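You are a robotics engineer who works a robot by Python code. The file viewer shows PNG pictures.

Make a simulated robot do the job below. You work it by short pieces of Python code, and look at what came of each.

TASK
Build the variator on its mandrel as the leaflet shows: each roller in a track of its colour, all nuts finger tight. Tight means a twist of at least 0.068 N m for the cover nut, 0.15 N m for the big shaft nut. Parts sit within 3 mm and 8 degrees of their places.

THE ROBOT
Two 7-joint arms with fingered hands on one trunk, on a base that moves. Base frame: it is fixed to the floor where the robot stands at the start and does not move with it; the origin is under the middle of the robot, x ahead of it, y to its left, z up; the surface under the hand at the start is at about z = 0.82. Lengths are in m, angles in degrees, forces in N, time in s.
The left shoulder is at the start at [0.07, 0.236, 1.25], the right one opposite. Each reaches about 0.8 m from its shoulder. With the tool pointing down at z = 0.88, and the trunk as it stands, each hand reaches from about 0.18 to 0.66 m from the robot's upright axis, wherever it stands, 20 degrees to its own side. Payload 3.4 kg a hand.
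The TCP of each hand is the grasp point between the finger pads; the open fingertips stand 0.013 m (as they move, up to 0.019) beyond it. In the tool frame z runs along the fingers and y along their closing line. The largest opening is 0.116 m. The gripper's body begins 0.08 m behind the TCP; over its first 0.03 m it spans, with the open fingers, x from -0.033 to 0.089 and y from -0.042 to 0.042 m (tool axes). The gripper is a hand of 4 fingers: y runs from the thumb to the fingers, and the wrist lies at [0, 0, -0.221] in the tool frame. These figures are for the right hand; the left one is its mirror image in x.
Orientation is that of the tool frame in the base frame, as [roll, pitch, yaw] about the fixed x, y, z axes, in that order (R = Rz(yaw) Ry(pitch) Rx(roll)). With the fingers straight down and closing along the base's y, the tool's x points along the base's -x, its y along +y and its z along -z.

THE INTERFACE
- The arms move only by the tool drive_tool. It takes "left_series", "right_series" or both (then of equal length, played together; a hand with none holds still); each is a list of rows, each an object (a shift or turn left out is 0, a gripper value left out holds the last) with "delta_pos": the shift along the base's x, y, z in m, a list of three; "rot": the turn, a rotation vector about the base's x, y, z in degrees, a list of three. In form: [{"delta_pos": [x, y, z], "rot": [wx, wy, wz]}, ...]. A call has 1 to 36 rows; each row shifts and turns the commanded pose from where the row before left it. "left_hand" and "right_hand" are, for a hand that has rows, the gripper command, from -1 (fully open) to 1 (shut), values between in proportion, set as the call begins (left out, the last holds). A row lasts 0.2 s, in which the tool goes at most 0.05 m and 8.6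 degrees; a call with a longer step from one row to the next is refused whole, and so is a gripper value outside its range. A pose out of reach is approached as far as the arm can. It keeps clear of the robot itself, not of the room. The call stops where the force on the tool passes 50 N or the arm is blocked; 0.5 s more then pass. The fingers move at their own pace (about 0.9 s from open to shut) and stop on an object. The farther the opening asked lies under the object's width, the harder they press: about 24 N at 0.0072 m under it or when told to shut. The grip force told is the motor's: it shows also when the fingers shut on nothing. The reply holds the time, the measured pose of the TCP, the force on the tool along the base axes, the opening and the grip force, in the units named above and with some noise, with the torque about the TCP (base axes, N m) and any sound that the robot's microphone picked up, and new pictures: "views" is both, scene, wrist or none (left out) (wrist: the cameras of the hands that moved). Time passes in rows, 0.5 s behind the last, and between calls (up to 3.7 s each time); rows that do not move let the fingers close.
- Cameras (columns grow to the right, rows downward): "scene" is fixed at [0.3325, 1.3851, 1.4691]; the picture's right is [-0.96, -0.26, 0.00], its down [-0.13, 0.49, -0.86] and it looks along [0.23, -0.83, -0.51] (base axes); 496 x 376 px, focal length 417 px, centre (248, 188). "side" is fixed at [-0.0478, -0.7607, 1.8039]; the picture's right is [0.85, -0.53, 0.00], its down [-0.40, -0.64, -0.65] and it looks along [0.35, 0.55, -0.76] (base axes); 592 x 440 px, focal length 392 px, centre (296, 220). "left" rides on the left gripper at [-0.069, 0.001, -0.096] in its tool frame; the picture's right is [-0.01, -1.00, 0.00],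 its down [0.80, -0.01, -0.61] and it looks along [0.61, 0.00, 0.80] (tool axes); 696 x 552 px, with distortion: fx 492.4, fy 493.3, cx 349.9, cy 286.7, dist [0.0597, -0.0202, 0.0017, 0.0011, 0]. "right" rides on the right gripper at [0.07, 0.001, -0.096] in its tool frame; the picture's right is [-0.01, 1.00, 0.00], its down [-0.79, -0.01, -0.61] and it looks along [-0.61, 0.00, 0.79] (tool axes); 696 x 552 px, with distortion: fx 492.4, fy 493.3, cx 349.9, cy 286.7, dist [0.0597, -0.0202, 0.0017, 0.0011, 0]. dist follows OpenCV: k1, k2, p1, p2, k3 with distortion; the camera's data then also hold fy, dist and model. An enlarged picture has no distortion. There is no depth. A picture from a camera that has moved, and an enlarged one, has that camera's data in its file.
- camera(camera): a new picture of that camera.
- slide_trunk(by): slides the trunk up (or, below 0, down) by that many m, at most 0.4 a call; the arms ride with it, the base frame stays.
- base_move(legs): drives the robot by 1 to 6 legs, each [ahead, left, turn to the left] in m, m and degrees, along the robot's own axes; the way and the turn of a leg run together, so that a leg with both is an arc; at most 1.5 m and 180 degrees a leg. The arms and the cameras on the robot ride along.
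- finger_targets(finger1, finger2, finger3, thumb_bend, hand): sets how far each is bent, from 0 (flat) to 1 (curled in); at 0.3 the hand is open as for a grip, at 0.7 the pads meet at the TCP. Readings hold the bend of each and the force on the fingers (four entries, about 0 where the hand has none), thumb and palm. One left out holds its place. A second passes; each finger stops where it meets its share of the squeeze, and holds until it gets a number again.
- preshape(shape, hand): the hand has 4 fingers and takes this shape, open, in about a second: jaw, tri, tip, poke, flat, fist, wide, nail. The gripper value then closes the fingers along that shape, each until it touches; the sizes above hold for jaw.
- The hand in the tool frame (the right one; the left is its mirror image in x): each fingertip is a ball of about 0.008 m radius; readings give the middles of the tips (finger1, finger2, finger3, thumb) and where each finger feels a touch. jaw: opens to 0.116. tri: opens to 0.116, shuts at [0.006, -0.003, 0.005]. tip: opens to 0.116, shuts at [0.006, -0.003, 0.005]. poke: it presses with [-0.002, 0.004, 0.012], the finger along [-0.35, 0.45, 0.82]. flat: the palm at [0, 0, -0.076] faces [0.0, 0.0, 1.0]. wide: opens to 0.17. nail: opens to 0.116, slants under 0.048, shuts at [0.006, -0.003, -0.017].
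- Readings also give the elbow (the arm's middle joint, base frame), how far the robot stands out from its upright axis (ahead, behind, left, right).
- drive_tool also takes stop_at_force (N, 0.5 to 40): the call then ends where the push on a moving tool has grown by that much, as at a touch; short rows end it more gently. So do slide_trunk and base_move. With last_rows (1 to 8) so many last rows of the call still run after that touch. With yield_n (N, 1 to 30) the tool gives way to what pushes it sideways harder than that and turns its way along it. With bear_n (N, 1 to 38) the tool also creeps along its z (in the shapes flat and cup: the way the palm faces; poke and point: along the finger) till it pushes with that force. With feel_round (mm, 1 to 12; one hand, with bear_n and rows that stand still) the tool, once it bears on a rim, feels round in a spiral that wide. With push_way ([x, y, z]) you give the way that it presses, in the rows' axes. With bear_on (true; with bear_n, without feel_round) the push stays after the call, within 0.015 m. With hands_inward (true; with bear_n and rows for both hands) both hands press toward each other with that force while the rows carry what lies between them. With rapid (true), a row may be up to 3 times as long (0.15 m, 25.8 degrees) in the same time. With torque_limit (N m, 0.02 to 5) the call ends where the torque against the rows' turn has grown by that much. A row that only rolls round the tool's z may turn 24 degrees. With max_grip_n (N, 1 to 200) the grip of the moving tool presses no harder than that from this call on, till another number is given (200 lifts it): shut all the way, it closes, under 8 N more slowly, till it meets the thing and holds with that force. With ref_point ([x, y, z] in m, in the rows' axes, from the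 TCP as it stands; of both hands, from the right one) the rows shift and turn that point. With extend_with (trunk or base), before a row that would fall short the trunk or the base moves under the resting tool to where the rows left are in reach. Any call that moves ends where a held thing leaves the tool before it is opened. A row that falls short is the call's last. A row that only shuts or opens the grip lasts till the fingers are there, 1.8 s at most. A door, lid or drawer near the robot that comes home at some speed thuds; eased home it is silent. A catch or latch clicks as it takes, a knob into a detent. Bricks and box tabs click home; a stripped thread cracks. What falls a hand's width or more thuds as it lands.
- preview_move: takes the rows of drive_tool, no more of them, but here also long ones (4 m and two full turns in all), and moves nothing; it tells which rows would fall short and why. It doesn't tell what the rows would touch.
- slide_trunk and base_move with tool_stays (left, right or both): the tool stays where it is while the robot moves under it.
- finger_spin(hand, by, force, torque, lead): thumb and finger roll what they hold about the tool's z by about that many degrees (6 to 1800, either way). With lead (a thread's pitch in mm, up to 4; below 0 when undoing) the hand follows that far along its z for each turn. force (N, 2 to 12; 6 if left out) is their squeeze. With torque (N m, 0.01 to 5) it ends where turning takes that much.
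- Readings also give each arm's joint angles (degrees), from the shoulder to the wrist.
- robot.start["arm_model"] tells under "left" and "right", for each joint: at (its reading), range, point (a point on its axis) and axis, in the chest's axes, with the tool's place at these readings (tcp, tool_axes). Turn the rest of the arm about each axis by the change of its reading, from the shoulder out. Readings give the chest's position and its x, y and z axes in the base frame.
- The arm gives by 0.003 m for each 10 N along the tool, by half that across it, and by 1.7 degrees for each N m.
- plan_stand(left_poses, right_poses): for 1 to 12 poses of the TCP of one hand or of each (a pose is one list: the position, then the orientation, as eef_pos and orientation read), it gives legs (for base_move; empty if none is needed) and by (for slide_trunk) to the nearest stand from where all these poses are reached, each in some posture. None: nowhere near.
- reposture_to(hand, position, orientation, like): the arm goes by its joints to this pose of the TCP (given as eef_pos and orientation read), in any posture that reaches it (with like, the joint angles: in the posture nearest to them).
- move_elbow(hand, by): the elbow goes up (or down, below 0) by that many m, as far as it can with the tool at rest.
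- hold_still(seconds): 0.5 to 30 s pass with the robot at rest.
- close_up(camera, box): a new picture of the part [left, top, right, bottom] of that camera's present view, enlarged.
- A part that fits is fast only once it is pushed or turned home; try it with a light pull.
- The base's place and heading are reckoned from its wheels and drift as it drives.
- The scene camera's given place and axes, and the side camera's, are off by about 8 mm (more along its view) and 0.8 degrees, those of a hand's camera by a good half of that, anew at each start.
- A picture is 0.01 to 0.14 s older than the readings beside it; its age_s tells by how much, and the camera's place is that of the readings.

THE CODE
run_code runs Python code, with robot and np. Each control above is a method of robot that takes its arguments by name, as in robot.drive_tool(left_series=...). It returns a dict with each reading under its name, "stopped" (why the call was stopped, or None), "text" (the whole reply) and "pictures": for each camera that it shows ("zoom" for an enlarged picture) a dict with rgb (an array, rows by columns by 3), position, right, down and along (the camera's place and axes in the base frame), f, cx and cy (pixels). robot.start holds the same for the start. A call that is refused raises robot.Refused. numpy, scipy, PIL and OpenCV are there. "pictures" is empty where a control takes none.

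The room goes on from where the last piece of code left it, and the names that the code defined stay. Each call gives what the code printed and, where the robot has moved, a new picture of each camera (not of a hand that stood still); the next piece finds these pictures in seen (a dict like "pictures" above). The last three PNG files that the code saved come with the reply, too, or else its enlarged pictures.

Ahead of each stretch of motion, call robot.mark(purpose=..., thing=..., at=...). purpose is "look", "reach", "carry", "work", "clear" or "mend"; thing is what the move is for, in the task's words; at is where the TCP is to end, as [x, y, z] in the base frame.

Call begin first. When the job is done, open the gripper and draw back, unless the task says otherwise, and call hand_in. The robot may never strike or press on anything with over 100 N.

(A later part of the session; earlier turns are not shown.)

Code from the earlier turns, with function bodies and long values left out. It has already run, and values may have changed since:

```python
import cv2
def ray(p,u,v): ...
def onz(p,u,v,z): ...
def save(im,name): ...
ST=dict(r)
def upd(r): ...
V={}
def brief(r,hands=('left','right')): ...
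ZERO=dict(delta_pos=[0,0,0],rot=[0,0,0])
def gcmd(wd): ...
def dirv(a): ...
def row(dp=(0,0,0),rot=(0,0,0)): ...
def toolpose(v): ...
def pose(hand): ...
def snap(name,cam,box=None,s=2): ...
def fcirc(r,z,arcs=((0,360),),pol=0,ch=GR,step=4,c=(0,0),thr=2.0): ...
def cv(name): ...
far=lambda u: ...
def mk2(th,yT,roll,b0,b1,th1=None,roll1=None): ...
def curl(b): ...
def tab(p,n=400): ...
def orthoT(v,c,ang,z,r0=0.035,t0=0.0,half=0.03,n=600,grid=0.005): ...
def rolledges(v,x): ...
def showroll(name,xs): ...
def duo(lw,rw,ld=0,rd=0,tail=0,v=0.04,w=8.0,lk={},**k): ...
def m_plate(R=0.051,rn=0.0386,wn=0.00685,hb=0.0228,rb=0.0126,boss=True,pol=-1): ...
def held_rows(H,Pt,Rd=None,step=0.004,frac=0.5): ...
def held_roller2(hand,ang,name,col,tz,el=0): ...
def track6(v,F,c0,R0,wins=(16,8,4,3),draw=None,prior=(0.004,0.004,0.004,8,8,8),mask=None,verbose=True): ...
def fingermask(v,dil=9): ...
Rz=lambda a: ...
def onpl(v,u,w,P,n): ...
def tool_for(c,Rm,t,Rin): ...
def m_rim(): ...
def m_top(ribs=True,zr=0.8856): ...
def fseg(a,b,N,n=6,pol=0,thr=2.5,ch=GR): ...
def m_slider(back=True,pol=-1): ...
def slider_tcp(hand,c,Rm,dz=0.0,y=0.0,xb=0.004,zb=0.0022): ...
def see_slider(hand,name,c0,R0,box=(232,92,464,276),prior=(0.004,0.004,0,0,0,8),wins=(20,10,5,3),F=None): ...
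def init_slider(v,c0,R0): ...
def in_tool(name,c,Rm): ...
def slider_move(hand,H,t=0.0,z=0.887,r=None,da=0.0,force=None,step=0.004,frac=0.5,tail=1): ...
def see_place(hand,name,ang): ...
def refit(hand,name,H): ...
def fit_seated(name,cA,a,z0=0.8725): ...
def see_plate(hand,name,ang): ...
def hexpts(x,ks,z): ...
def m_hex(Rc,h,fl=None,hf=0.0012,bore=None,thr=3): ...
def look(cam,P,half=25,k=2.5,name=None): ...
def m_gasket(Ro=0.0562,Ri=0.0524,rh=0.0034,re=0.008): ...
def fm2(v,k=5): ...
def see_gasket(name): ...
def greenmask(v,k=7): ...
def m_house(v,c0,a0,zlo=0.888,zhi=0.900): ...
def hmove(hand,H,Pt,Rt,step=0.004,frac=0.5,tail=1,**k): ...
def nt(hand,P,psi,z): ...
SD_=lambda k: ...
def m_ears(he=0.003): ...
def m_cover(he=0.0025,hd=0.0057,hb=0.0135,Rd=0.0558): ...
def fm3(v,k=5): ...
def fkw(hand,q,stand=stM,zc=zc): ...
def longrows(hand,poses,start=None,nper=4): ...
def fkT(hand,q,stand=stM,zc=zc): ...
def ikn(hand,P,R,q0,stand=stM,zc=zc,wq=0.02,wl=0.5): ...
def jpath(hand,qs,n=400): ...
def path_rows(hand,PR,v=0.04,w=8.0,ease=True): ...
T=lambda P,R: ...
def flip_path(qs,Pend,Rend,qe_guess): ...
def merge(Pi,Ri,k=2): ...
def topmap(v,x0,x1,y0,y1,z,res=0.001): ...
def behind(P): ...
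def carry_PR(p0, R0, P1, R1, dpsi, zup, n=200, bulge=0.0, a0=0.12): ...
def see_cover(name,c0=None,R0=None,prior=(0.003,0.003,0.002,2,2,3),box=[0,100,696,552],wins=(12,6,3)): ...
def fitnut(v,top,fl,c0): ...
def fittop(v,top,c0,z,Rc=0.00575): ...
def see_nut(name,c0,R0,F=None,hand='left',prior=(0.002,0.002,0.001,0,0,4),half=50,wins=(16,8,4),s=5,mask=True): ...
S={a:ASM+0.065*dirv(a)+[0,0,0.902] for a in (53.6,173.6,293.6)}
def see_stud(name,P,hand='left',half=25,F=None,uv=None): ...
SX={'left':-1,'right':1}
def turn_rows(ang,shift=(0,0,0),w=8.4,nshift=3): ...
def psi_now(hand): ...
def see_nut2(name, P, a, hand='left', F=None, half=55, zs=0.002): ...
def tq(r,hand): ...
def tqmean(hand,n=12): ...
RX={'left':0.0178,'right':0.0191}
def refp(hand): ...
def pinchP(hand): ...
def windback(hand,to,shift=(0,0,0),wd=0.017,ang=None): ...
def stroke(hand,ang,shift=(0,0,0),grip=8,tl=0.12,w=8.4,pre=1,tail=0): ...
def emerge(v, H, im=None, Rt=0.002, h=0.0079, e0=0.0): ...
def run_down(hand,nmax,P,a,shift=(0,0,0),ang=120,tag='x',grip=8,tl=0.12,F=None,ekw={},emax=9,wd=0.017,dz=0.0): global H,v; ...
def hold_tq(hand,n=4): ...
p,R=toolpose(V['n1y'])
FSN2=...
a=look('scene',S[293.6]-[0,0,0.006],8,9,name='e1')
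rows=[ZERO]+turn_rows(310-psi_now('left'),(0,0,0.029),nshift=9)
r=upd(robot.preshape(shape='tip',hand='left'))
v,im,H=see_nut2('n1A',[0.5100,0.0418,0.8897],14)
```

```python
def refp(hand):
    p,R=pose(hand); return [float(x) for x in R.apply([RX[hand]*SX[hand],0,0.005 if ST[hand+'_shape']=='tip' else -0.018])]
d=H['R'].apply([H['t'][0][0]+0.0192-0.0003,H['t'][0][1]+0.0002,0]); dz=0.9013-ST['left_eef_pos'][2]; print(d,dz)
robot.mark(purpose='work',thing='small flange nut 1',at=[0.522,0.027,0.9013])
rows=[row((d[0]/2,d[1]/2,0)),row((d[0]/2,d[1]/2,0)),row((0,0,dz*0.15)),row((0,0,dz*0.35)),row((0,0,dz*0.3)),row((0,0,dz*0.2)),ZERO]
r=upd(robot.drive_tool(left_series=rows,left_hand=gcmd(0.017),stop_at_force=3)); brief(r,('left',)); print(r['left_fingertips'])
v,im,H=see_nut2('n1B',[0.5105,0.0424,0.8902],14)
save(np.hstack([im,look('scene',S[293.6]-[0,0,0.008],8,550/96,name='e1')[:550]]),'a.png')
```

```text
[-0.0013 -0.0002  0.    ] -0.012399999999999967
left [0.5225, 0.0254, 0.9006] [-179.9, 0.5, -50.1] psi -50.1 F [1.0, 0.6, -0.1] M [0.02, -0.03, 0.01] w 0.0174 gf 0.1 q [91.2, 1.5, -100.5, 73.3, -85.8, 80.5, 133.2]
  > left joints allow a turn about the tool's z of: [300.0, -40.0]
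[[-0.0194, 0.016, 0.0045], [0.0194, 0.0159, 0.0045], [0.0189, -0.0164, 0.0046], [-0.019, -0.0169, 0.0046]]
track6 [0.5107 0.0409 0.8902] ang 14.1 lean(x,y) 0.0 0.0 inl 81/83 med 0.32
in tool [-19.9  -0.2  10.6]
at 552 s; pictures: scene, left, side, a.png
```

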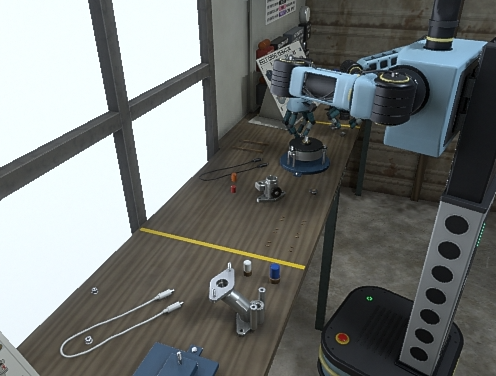

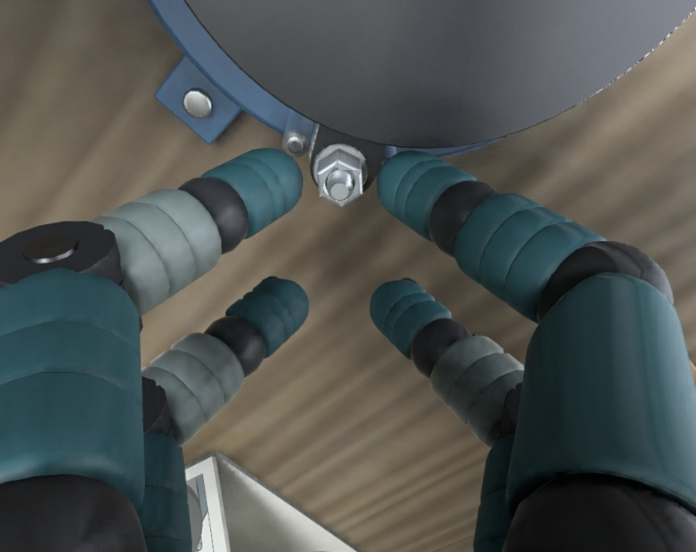

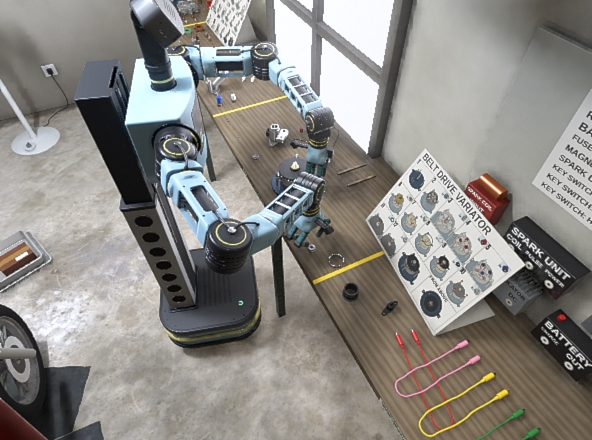

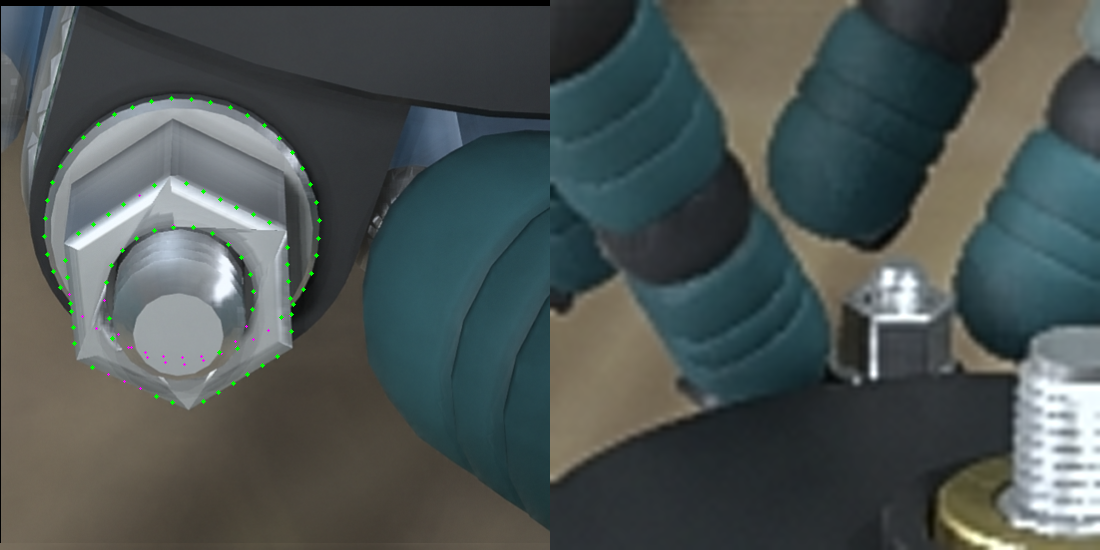

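```python
d=H['R'].apply([-0.0005,0,0]); d[2]=0.0007
r=stroke('left',30,shift=d,grip=14,tl=0.13,w=2.5,pre=2); print(r['left_fingertips'],r['left_moment'])
hold_tq('left',2)
snap('n1C','left',[285,110,395,220],s=5); save(V['n1C']['rgb'],'a.png')
```

```text
t 556.5 psi 280.1 z 0.9054 torque -0.013 F [ 0.3  0.3 12.8] ff [1.9, 0.1, 0.0, 0.0, 0.2, 0.0] gf 5.1 [[-0.0159, 0.0032, 0.0098], None, None, None] 
[[-0.0188, 0.0069, 0.0051], [0.0187, -0.0024, 0.0006], [0.0183, -0.0145, 0.0086], [-0.0186, -0.008, 0.0038]] [0.21, 0.06, -0.02]
  tq 0.016 [ 1.18  1.27 13.84] [0.1, 0.0, 0.1, 0.0, 0.5, 0.1] 7.8 [None, None, None, [-0.0162, -0.0036, 0.008]]
  tq 0.007 [-0.42  1.56 12.53] [0.0, 0.0, 0.1, 0.0, 0.8, 0.1] 4.7 [None, None, None, [-0.0164, -0.0033, 0.0073]]
mean torque 0.012
at 557 s; pictures: scene, left, side, a.png
```

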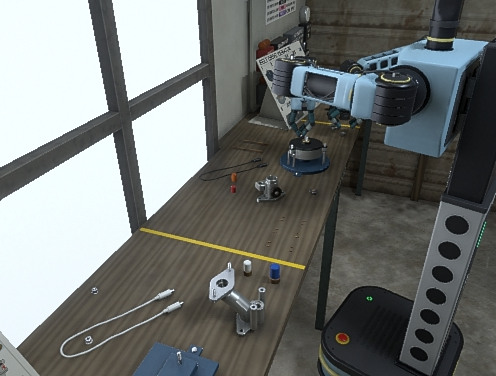

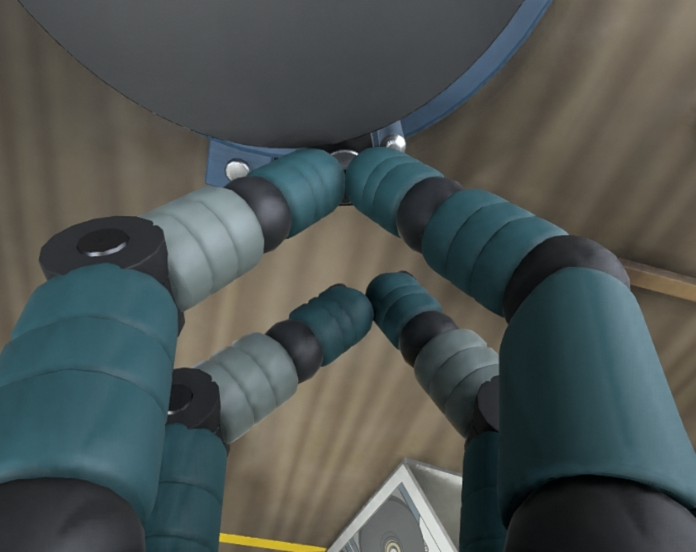

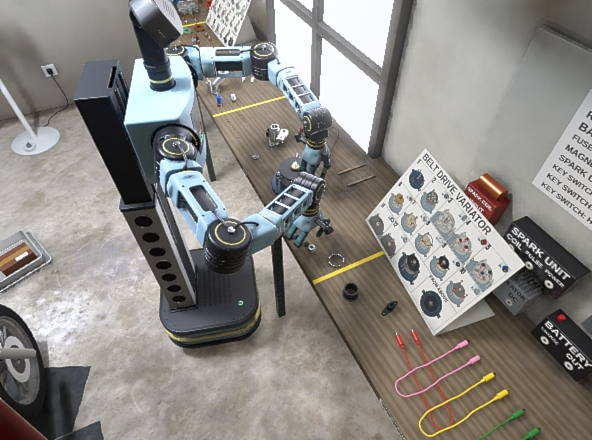

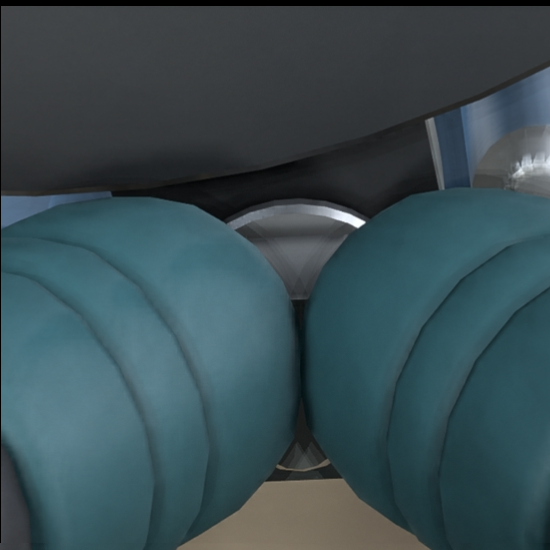

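```python
robot.mark(purpose='work',thing='small flange nut 1',at=[0.521,0.026,0.903])
r=windback('left',None,ang=27,shift=(0,0,0.0012)); brief(r,('left',))
v,im0,H=see_nut2('n1D',[0.5105,0.0415,0.8902],12)
d=H['R'].apply([H['t'][0][0]+0.0192,H['t'][0][1]+0.0002,0]); d[2]=0.0126-H['t'][0][2]; print(d)
r=upd(robot.drive_tool(left_series=[row(d),ZERO,ZERO,ZERO],left_hand=1,max_grip_n=7)); brief(r,('left',)); print(r['left_mean force'],r['left_finger forces'],r['left_fingertips'])
snap('n1E','left',[285,110,395,220],s=5); save(np.hstack([im0,V['n1E']['rgb']]),'a.png')
```

```text
left [0.5208, 0.0259, 0.9016] [-179.9, 0.3, -52.9] psi -52.9 F [-0.1, -0.8, -0.4] M [0.01, 0.01, 0.05] w 0.0183 gf 0.0 q [91.1, 1.6, -100.3, 73.9, -86.1, 80.7, 131.0]
  > left joints allow a turn about the tool's z of: [300.0, -40.0]
track6 [0.5107 0.0417 0.8906] ang 13.8 lean(x,y) 0.0 0.0 inl 77/82 med 0.30
in tool [-18.7  -0.7  11.2]
[ 0.0007 -0.0001  0.0014]
left [0.5202, 0.0251, 0.9063] [-179.9, 0.4, -52.7] psi -52.7 F [1.7, -1.5, 6.8] M [0.1, 0.1, 0.01] w 0.0 gf 7.2 q [91.5, 1.6, -99.9, 73.5, -85.7, 81.2, 130.6]
  > left joints allow a turn about the tool's z of: [300.0, -40.0]
[1.53, -1.76, 5.08] [0.2, 0.0, 0.0, 0.0, 0.3, 0.1] [[-0.0185, 0.0104, 0.0059], [0.0191, 0.0076, 0.0046], [0.0186, -0.0072, 0.0057], [-0.019, -0.0084, 0.0063]]
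at 562 s; pictures: scene, left, side, a.png
```

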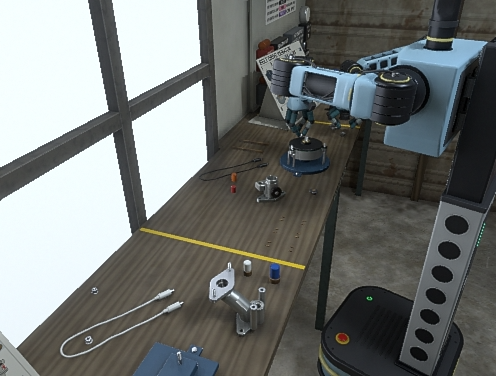

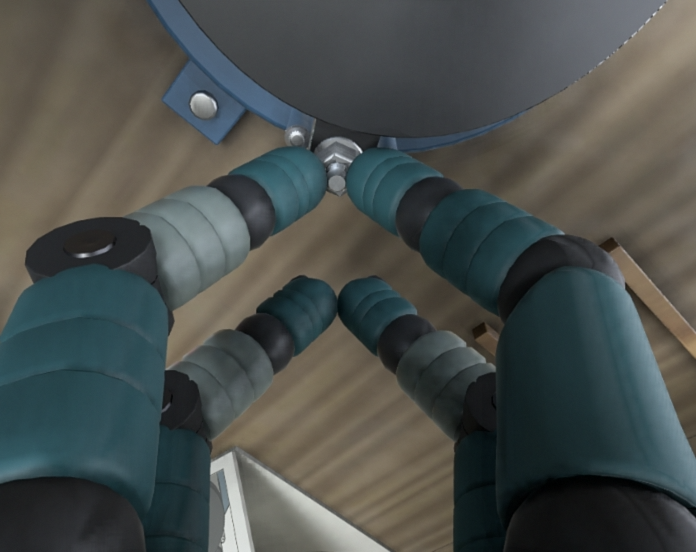

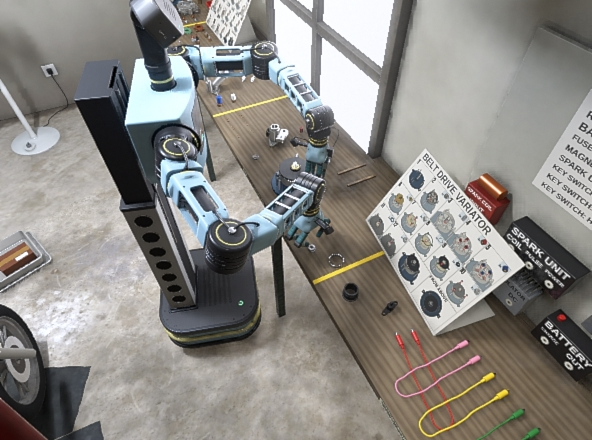

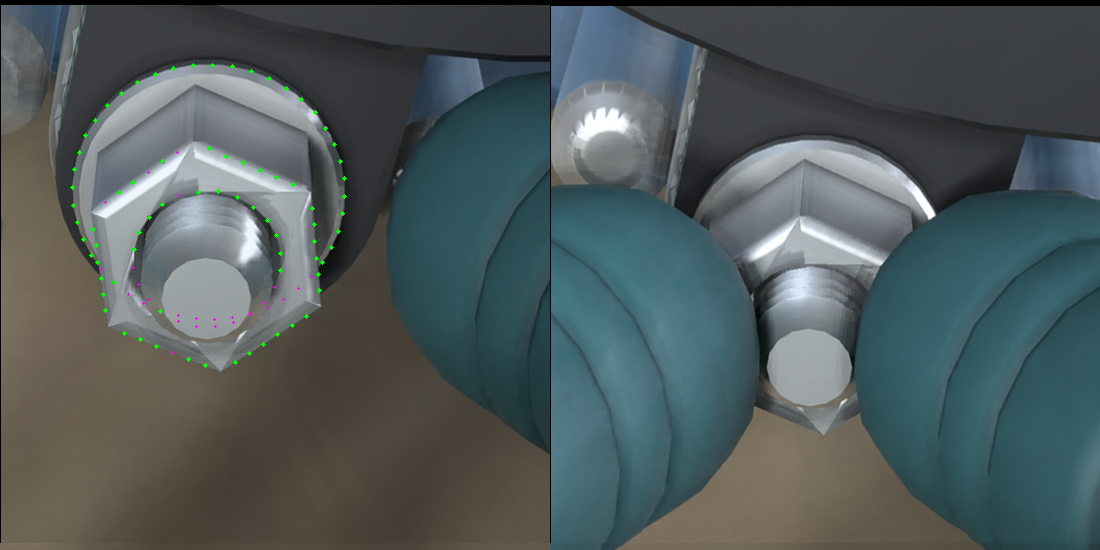

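```python
r=upd(robot.drive_tool(left_series=[ZERO]*6,bear_n=14)); brief(r,('left',)); print(r['left_mean force'],r['left_finger forces'],r['left_fingertips'])
v,im,H2=see_nut2('n1F',[0.5105,0.0415,0.8902],13)
save(np.hstack([im,look('scene',S[293.6]-[0,0,0.008],8,550/96,name='e1')[:550]]),'a.png')
```

```text
left [0.5197, 0.025, 0.9063] [180.0, 0.5, -52.7] psi -52.7 F [1.8, -4.2, 13.9] M [0.18, 0.12, 0.02] w 0.0 gf 5.2 q [91.4, 1.4, -99.8, 73.1, -85.6, 81.3, 130.4]
  > left_touch: [[-0.0187, 0.003, 0.0095], -, -, [-0.0191, -0.0018, 0.0077]]
  > left joints allow a turn about the tool's z of: [300.0, -40.0]
[1.75, -3.06, 12.06] [1.4, 0.0, 0.1, 0.0, 2.0, 0.0] [[-0.0193, 0.0079, 0.0049], [0.0192, 0.009, 0.0061], [0.0186, -0.0072, 0.0057], [-0.019, -0.0072, 0.0039]]
track6 [0.5067 0.0422 0.8905] ang 13.0 lean(x,y) 0.0 0.0 inl 9/16 med 1.28
in tool [-21.7   1.7  16.5]
at 564 s; pictures: scene, side, a.png
```

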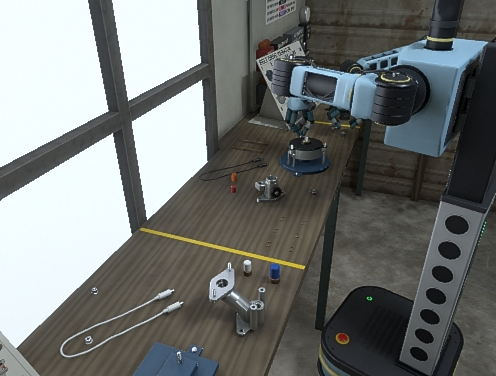

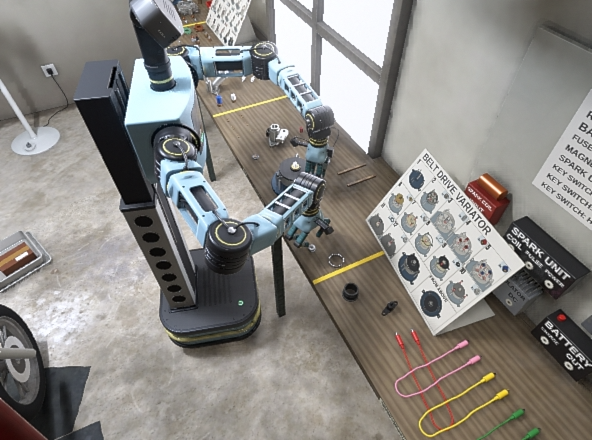

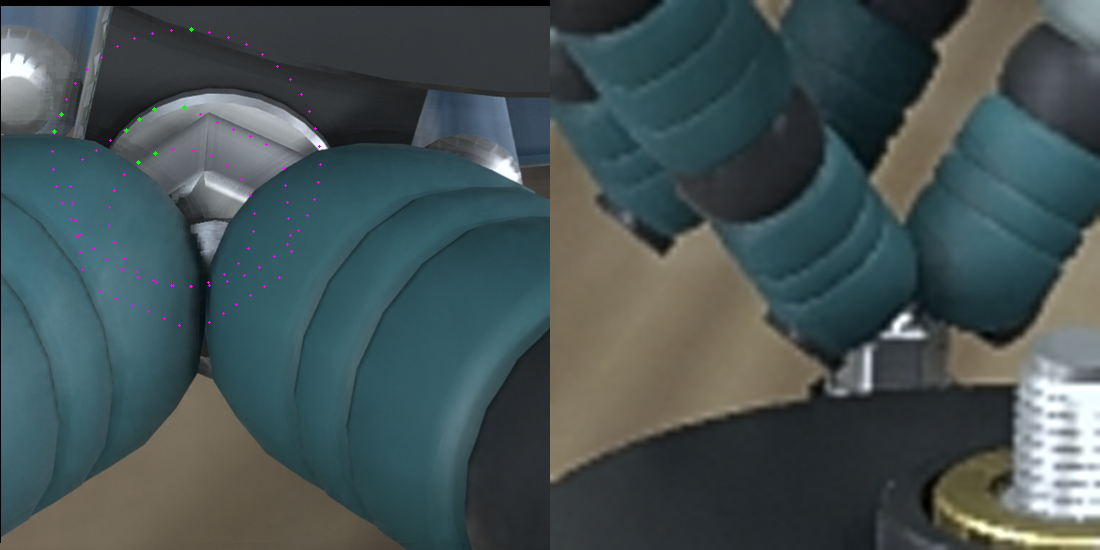

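```python
robot.mark(purpose='mend',thing='small flange nut 1',at=[0.522,0.027,0.887])
r=upd(robot.drive_tool(left_series=[row((0,0,0.005),(0,0,3)),row((0,0,0.006),(0,0,3.5))],left_hand=gcmd(0.03),ref_point=refp('left')))
print(ST['left_eef_pos'])
r=upd(robot.preshape(shape='nail',hand='left'))
v,im0,H=see_nut2('n1G',[0.5105,0.0420,0.8902],13)
d=H['R'].apply([H['t'][0][0]+0.0192,H['t'][0][1]+0.0002,0]); dz=0.8872-ST['left_eef_pos'][2]; da=(H['a']-psi_now('left')+30)%60-30; print(d,dz,da)
rows=[row((d[0]/2,d[1]/2,0),(0,0,da)),row((d[0]/2,d[1]/2,0)),ZERO,row((0,0,dz*0.2)),row((0,0,dz*0.35)),row((0,0,dz*0.3)),row((0,0,dz*0.15)),ZERO]
r=upd(robot.drive_tool(left_series=rows,left_hand=gcmd(0.015),ref_point=refp('left'))); brief(r,('left',))
v,im1,H=see_nut2('n1H',H['P'],H['a']); save(np.hstack([im0,im1]),'a.png')
```

```text
[0.5227, 0.0284, 0.9108]
track6 [0.5101 0.0424 0.8903] ang 13.5 lean(x,y) 0.0 0.0 inl 82/87 med 0.28
in tool [-19.2  -0.1  20.8]
[-0.     -0.0001 -0.    ] -0.023600000000000065 -0.13887176770833776
left [0.5234, 0.028, 0.8867] [-179.6, 0.4, -46.4] psi -46.4 F [-0.5, 0.0, -0.3] M [0.0, 0.01, 0.01] w 0.0153 gf 0.0 q [89.8, 1.3, -101.3, 72.8, -86.9, 79.5, 136.8]
  > left joints allow a turn about the tool's z of: [300.0, -30.0]
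track6 [0.5107 0.0427 0.8904] ang 13.8 lean(x,y) 0.0 0.0 inl 75/82 med 0.47
in tool [-20.   -0.3  -3.1]
at 568 s; pictures: scene, left, side, a.png
```

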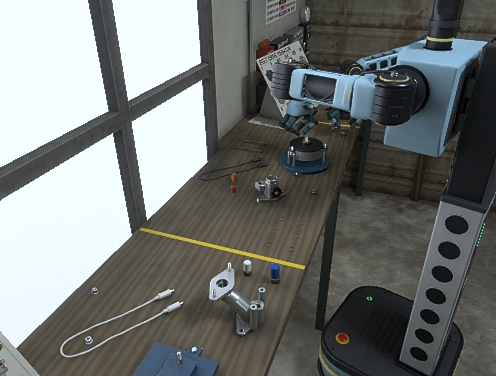

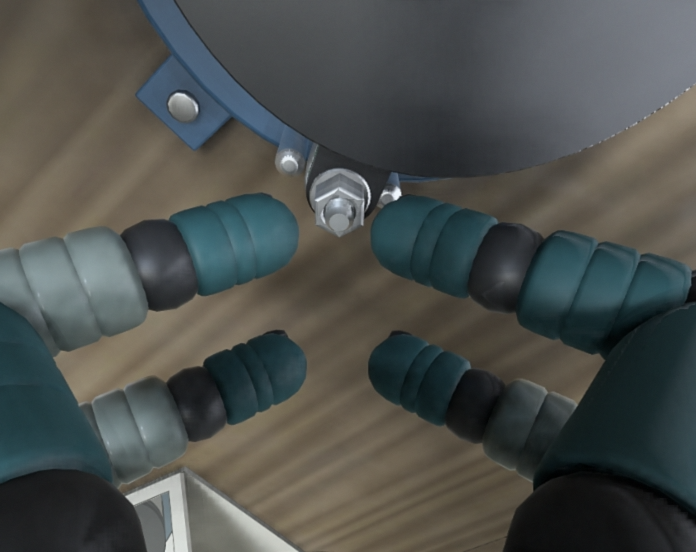

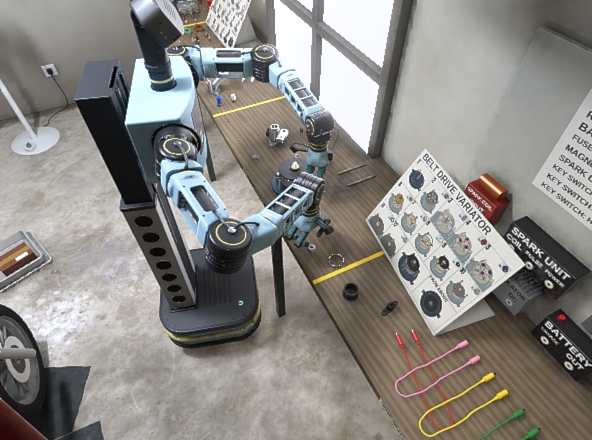

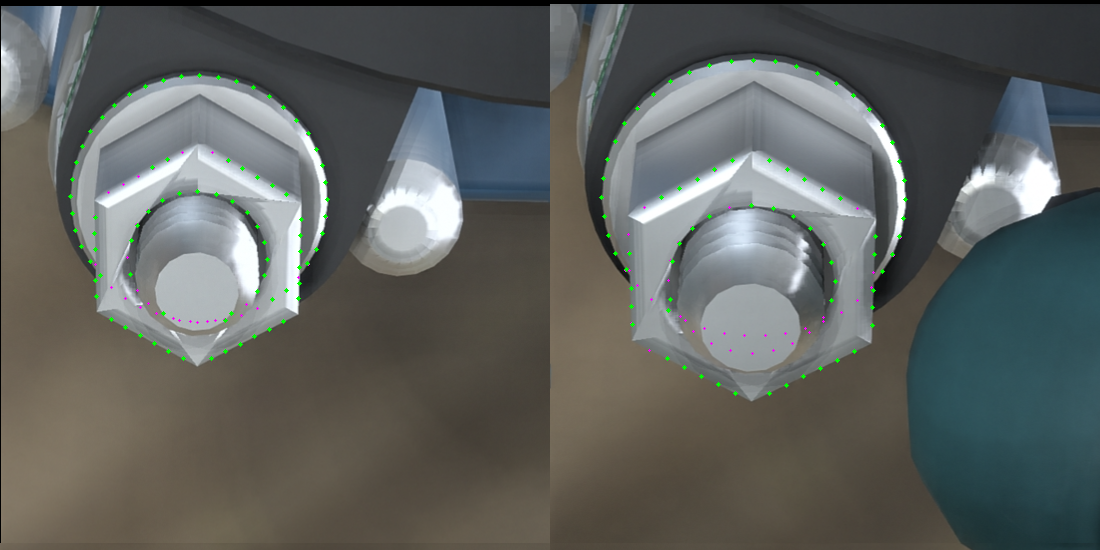

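```python
robot.mark(purpose='work',thing='small flange nut 1',at=[0.523,0.028,0.886])
d=H['R'].apply([-0.0005,0,0]); d[2]=-0.0008
r=upd(robot.drive_tool(left_series=[row(d),ZERO,ZERO,ZERO],left_hand=1,max_grip_n=8)); brief(r,('left',)); print(r['left_mean force'],r['left_finger forces'],r['left_fingertips'])
```

```text
left [0.5219, 0.0269, 0.8881] [-179.6, 0.4, -46.4] psi -46.4 F [1.2, 1.0, 2.2] M [0.03, 0.1, -0.01] w 0.0003 gf 8.4 q [89.8, 1.3, -101.3, 72.9, -86.8, 79.6, 136.8]
  > left joints allow a turn about the tool's z of: [300.0, -30.0]
[0.92, -0.07, 3.08] [0.1, 0.1, 0.0, 0.0, 0.1, 0.1] [[-0.0196, 0.0085, -0.0172], [0.0197, 0.0085, -0.0163], [0.0196, -0.008, -0.0164], [-0.019, -0.0075, -0.017]]
at 569 s; pictures: scene, left, side
```

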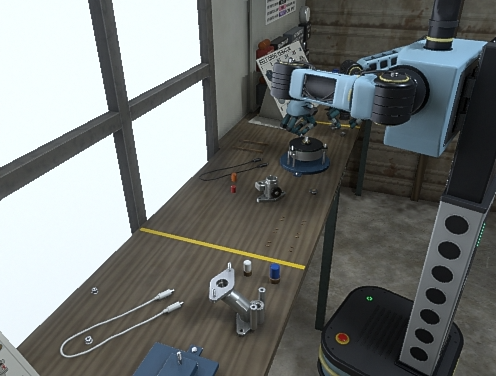

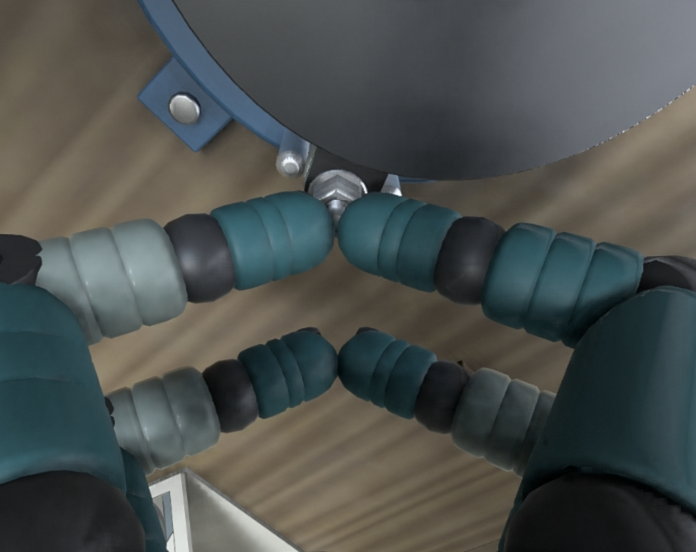

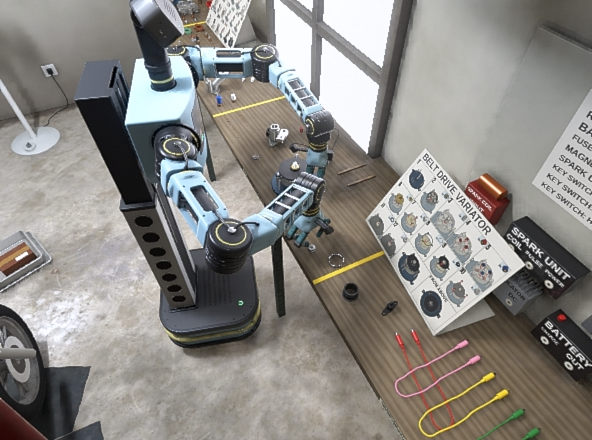

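```python
a=look('scene',S[293.6]+[0,0,0.0],7,12,name='e1'); save(np.clip((a/255.)**0.7*255,0,255).astype(np.uint8),'a.png')
snap('n1I','left',[295,160,385,250],s=6); save(cv2.resize(np.clip((V['n1I']['rgb']/255.)**0.6*255,0,255).astype(np.uint8),(1000,1000),interpolation=cv2.INTER_CUBIC),'b.png')
v=cv('n1I'); im=v['rgb'].copy(); c,Rn=track6(v,FSN2,H['P'],H['Rm'],wins=(30,16,8,4),prior=(0.002,0.002,0.002,0,0,3),draw=im,mask=fm3(v)); print((in_tool('n1I',c,Rn)[0]*1000).round(1)); save(im,'c.png')
print(r['text'])
```

```text
track6 [0.5103 0.0424 0.8899] ang 12.5 lean(x,y) 0.0 0.0 inl 20/31 med 1.29
[-19.7  -1.   -1.5]
t: 568.9
left_eef_pos: [0.5219, 0.0269, 0.8881]
left_orientation: [-179.6, 0.4, -46.4]
left_contact_force: [1.2, 1.0, 2.2]
left_mean force: [0.92, -0.07, 3.08]
left_moment: [0.03, 0.1, -0.01]
left_width: 0.0003
left_gripper_force: 8.4
left_shape: nail
left_bend: [0.75, 0.75, 0.75, 0.53]
left_finger forces: [0.1, 0.1, 0.0, 0.0, 0.1, 0.1]
left_fingertips: [[-0.0196, 0.0085, -0.0172], [0.0197, 0.0085, -0.0163], [0.0196, -0.008, -0.0164], [-0.019, -0.0075, -0.017]]
left_joint angles: [89.8, 1.3, -101.3, 72.9, -86.8, 79.6, 136.8]
left_elbow: [0.5071, 0.3304, 1.1664]
right_eef_pos: [0.3698, -0.1562, 0.8572]
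right_orientation: [-179.7, -0.3, -78.6]
right_contact_force: [0.2, 0.0, -0.5]
right_mean force: [-0.32, -0.3, 0.06]
right_moment: [-0.02, 0.02, 0.01]
right_width: 0.0341
right_gripper_force: 0.1
right_shape: nail
right_bend: [0.62, 0.62, 0.62, 0.48]
right_finger forces: [0.1, 0.1, 0.0, 0.1, 0.1, 0.0]
right_fingertips: [[0.019, 0.0248, -0.0168], [-0.0191, 0.0245, -0.0163], [-0.0195, -0.0236, -0.0179], [0.0195, -0.0253, -0.0168]]
right_joint angles: [74.9, 72.7, -91.2, 120.1, -102.4, 78.7, 15.3]
right_elbow: [0.0892, -0.2603, 1.144]
left joints allow a turn about the tool's z of: [300.0, -30.0]
trunk travel left (down, up): [-0.679, 0.261]
robot x, y, heading: [0.108, 0.2599, -21.8]
stands out: [0.522, 0.263, 0.292, 0.555]
chest position: [0.1124, 0.2551, 1.1711]
chest axes: [[0.9273, -0.3742, -0.0026], [0.3742, 0.9273, 0.0013], [0.002, -0.0022, 1.0]]
at 569 s; pictures: a.png, b.png, c.png
```

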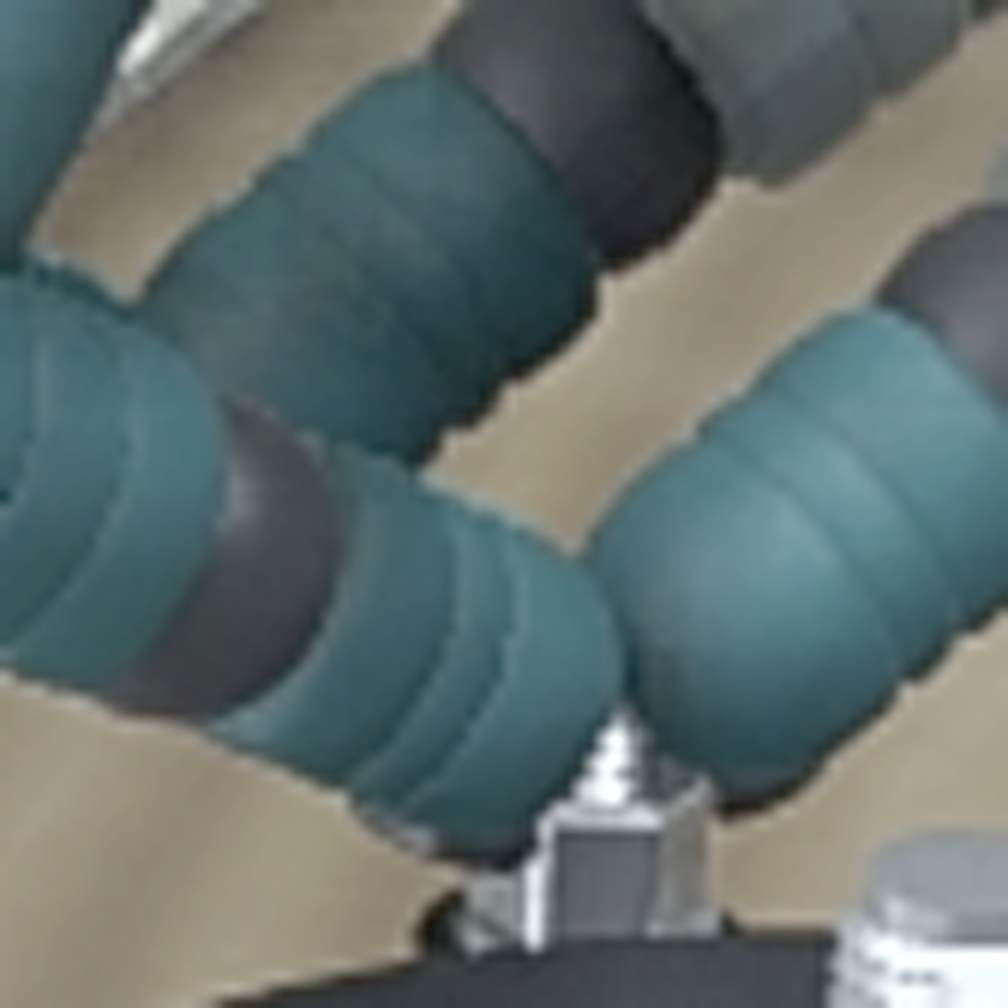

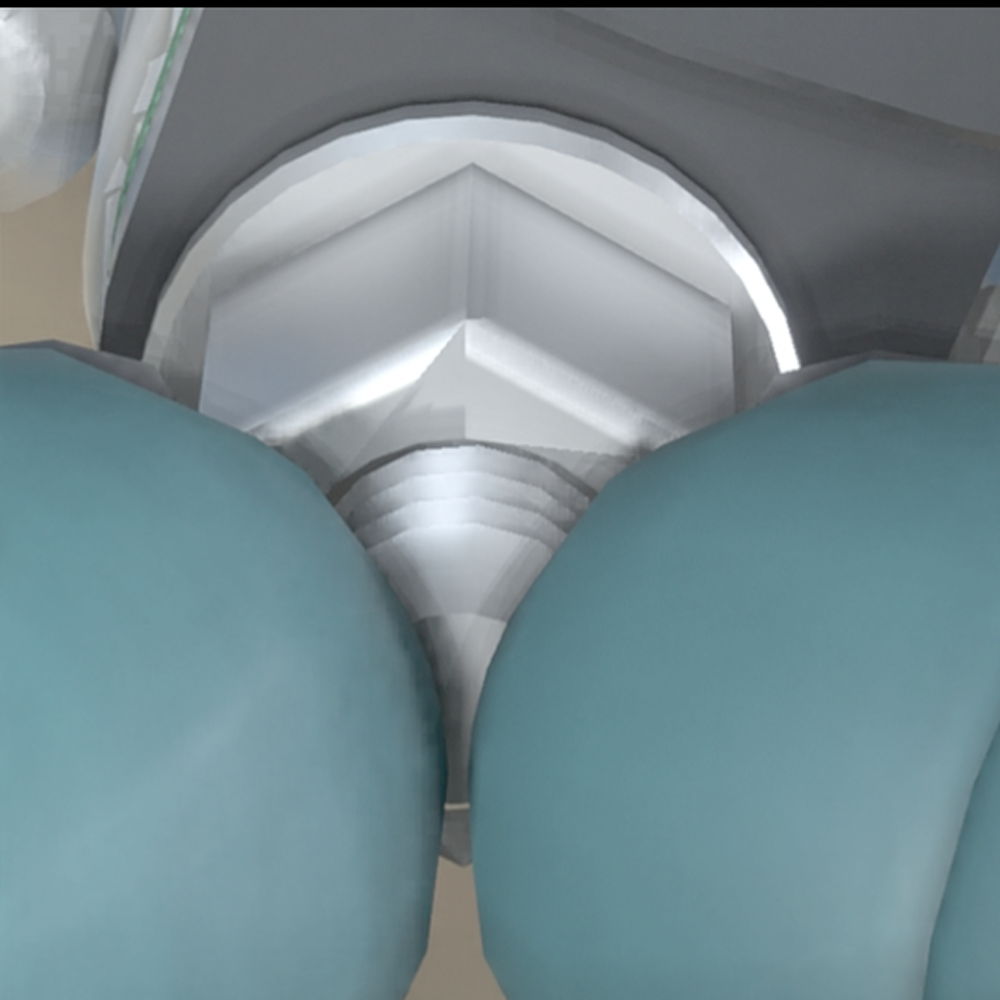

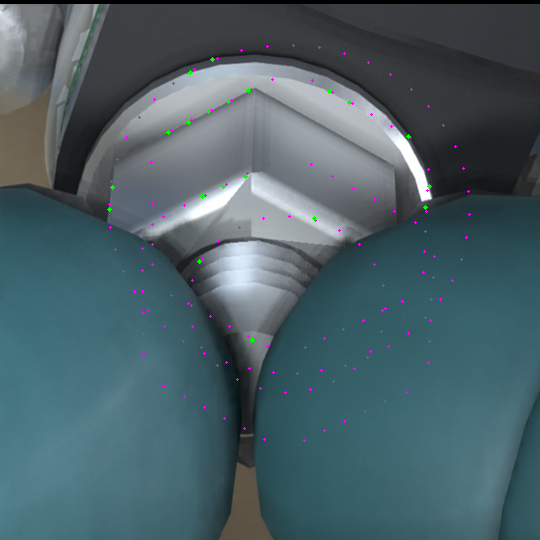

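```python
rows=[row((0,0,-0.001)),row((0,0,-0.001))]+turn_rows(-14,w=2)+[ZERO]*3
r=upd(robot.drive_tool(left_series=rows,left_hand=1,max_grip_n=16,ref_point=refp('left'))); brief(r,('left',)); print(r['left_mean force'],r['left_finger forces'],r['left_fingertips'],tq(r,'left'))
snap('n1J','left',[295,160,385,250],s=6); save(cv2.resize(np.clip((V['n1J']['rgb']/255.)**0.6*255,0,255).astype(np.uint8),(800,800),interpolation=cv2.INTER_CUBIC),'b.png')
```

```text
left [0.5189, 0.0245, 0.886] [-180.0, 0.5, -60.5] psi -60.5 F [-0.3, -1.2, 5.6] M [0.12, 0.07, -0.01] w 0.0003 gf 16.3 q [89.4, 0.9, -101.1, 72.7, -87.0, 79.5, 123.1]
  > left joints allow a turn about the tool's z of: [290.0, -50.0]
[-0.3, -1.04, 6.09] [0.0, 0.0, 0.0, 0.1, 0.2, 0.0] [[-0.019, 0.0081, -0.0187], [0.0197, 0.0085, -0.0163], [0.0187, -0.0067, -0.0161], [-0.0195, -0.0072, -0.018]] (np.float64(-0.02613903398925138), array([-0.3, -1.2,  5.6]))
at 572 s; pictures: scene, left, side, b.png
```

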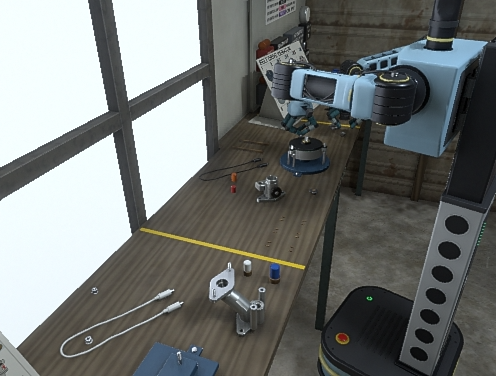

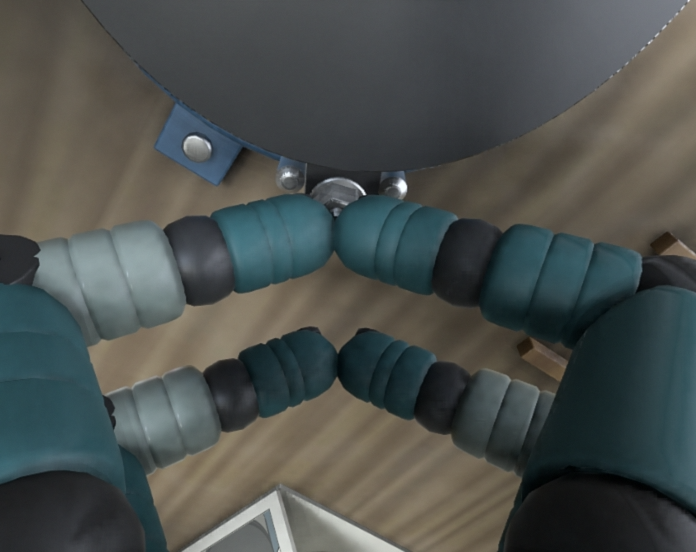

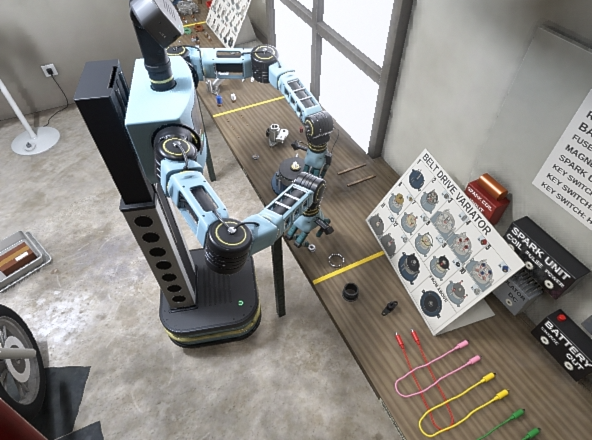

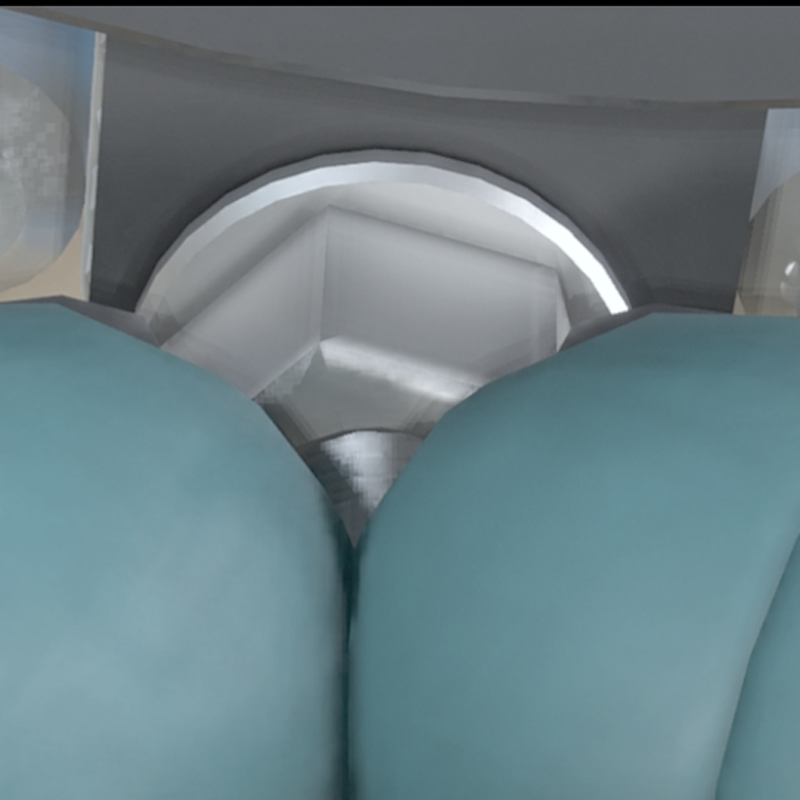

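```python
robot.mark(purpose='work',thing='small flange nut 1',at=[0.523,0.028,0.8825])
r=windback('left',None,ang=313.6-psi_now('left'),shift=(0,0,-0.0012),wd=0.015); brief(r,('left',))
v,im0,H=see_nut2('n1K',[0.5105,0.0425,0.8902],13)
d=H['R'].apply([H['t'][0][0]+0.0192,H['t'][0][1]+0.0002,0]); d[2]=-0.0072-H['t'][0][2]; print(d)
r=upd(robot.drive_tool(left_series=[row(d),ZERO])); brief(r,('left',))
r=upd(robot.drive_tool(left_series=[ZERO]*8,left_hand=1,max_grip_n=7.5,bear_n=18)); brief(r,('left',)); print(r['left_mean force'],r['left_finger forces'],r['left_fingertips'])
snap('n1L','left',[295,160,385,250],s=6); a=look('scene',S[293.6]+[0,0,-0.003],7,540/84,name='e1')
save(np.clip((np.hstack([V['n1L']['rgb'],a[:540]])/255.)**0.7*255,0,255).astype(np.uint8),'b.png')
```

```text
left [0.5233, 0.0284, 0.8837] [180.0, 0.2, -46.5] psi -46.5 F [-0.9, 0.5, -0.1] M [0.03, 0.02, 0.02] w 0.0147 gf 0.0 q [89.4, 1.8, -101.4, 73.4, -87.3, 78.8, 136.9]
  > left joints allow a turn about the tool's z of: [300.0, -30.0]
track6 [0.5104 0.0422 0.8906] ang 13.2 lean(x,y) 0.0 0.0 inl 72/75 med 0.27
in tool [-18.9   0.3  -6.6]
[-0.0002 -0.0005 -0.0006]
left [0.5232, 0.0276, 0.8826] [180.0, 0.3, -46.4] psi -46.4 F [-0.1, -0.7, -0.1] M [0.0, 0.01, 0.0] w 0.0147 gf 0.1 q [89.3, 1.6, -101.4, 73.0, -87.2, 78.9, 136.8]
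  > left joints allow a turn about the tool's z of: [300.0, -30.0]
left [0.5243, 0.0269, 0.8821] [179.7, 0.6, -46.5] psi -46.5 F [5.4, 0.2, 18.1] M [0.28, 0.27, -0.04] w 0.001 gf 5.2 q [88.9, 1.0, -101.4, 71.5, -86.9, 79.1, 135.8]
  > left_touch: [[-0.0172, 0.0041, -0.0162], -, -, [-0.0177, -0.0011, -0.0158]]
  > left joints allow a turn about the tool's z of: [300.0, -30.0]
[3.71, -0.81, 16.33] [1.2, 0.0, 0.1, 0.0, 1.1, 0.0] [[-0.0195, 0.0096, -0.0192], [0.019, 0.0075, -0.0163], [0.0193, -0.0085, -0.016], [-0.019, -0.0068, -0.019]]
at 579 s; pictures: scene, left, side, b.png
```

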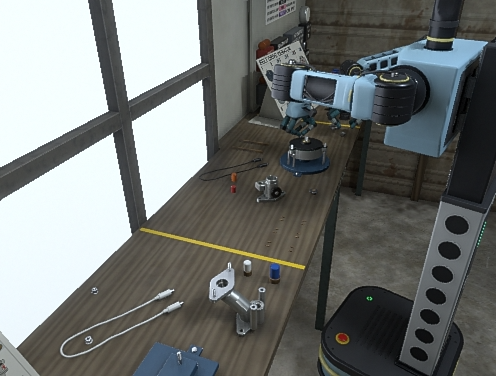

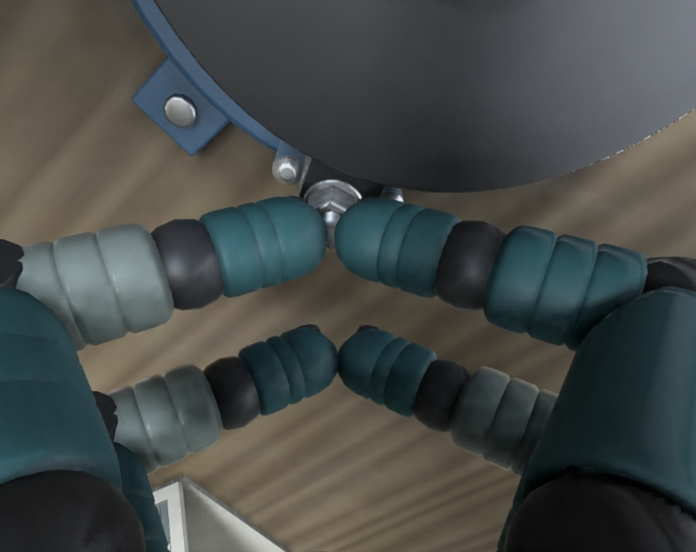

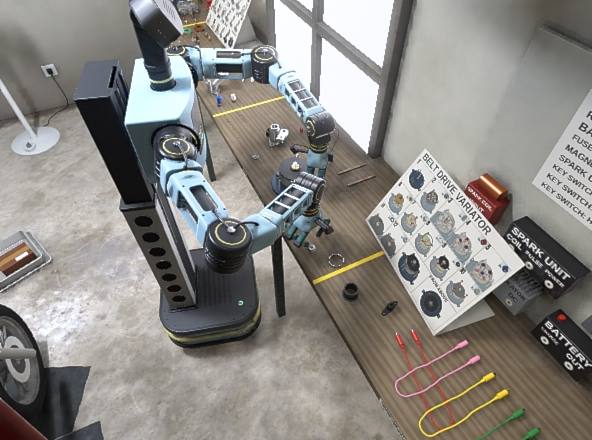

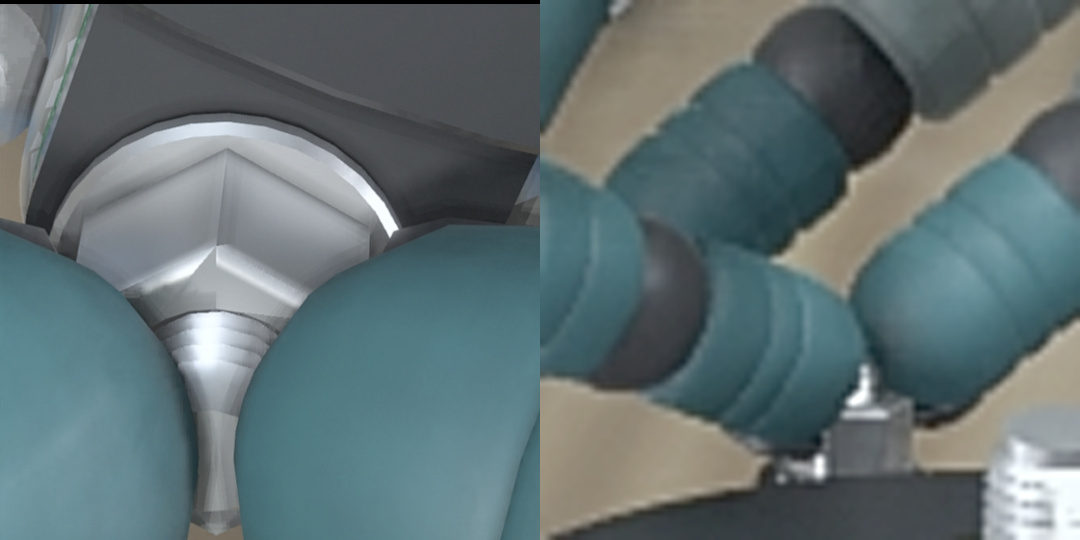

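```python
rows=[ZERO]*2+turn_rows(-22,w=3)+[ZERO]
r=upd(robot.drive_tool(left_series=rows,left_hand=1,max_grip_n=20,bear_n=22,ref_point=refp('left'))); brief(r,('left',)); print(r['left_mean force'],r['left_finger forces'],r['left_fingertips'],tq(r,'left'))
snap('n1M','left',[295,160,385,250],s=6); a=look('scene',S[293.6]+[0,0,-0.003],7,540/84,name='e1')
save(np.clip((np.hstack([V['n1M']['rgb'],a[:540]])/255.)**0.7*255,0,255).astype(np.uint8),'b.png')
```

```text
left [0.5164, 0.0279, 0.8685] [-179.8, -0.6, -68.2] psi -68.2 F [-6.0, 13.4, -4.3] M [-0.9, -0.41, 0.31] w 0.0001 gf 17.0 q [87.8, 1.2, -102.4, 73.8, -89.2, 77.0, 116.6]
  > left joints allow a turn about the tool's z of: [280.0, -50.0]
Traceback (most recent call last):
  File "code295", line 3, in <module>
    r=upd(robot.drive_tool(left_series=rows,left_hand=1,max_grip_n=20,bear_n=22,ref_point=refp('left'))); brief(r,('left',)); print(r['left_mean force'],r['left_finger forces'],r['left_fingertips'],tq(r,'left'))
                                                                                                                                    ~^^^^^^^^^^^^^^^^^^^
KeyError: 'left_mean force'
at 581 s; pictures: scene, left, side
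```

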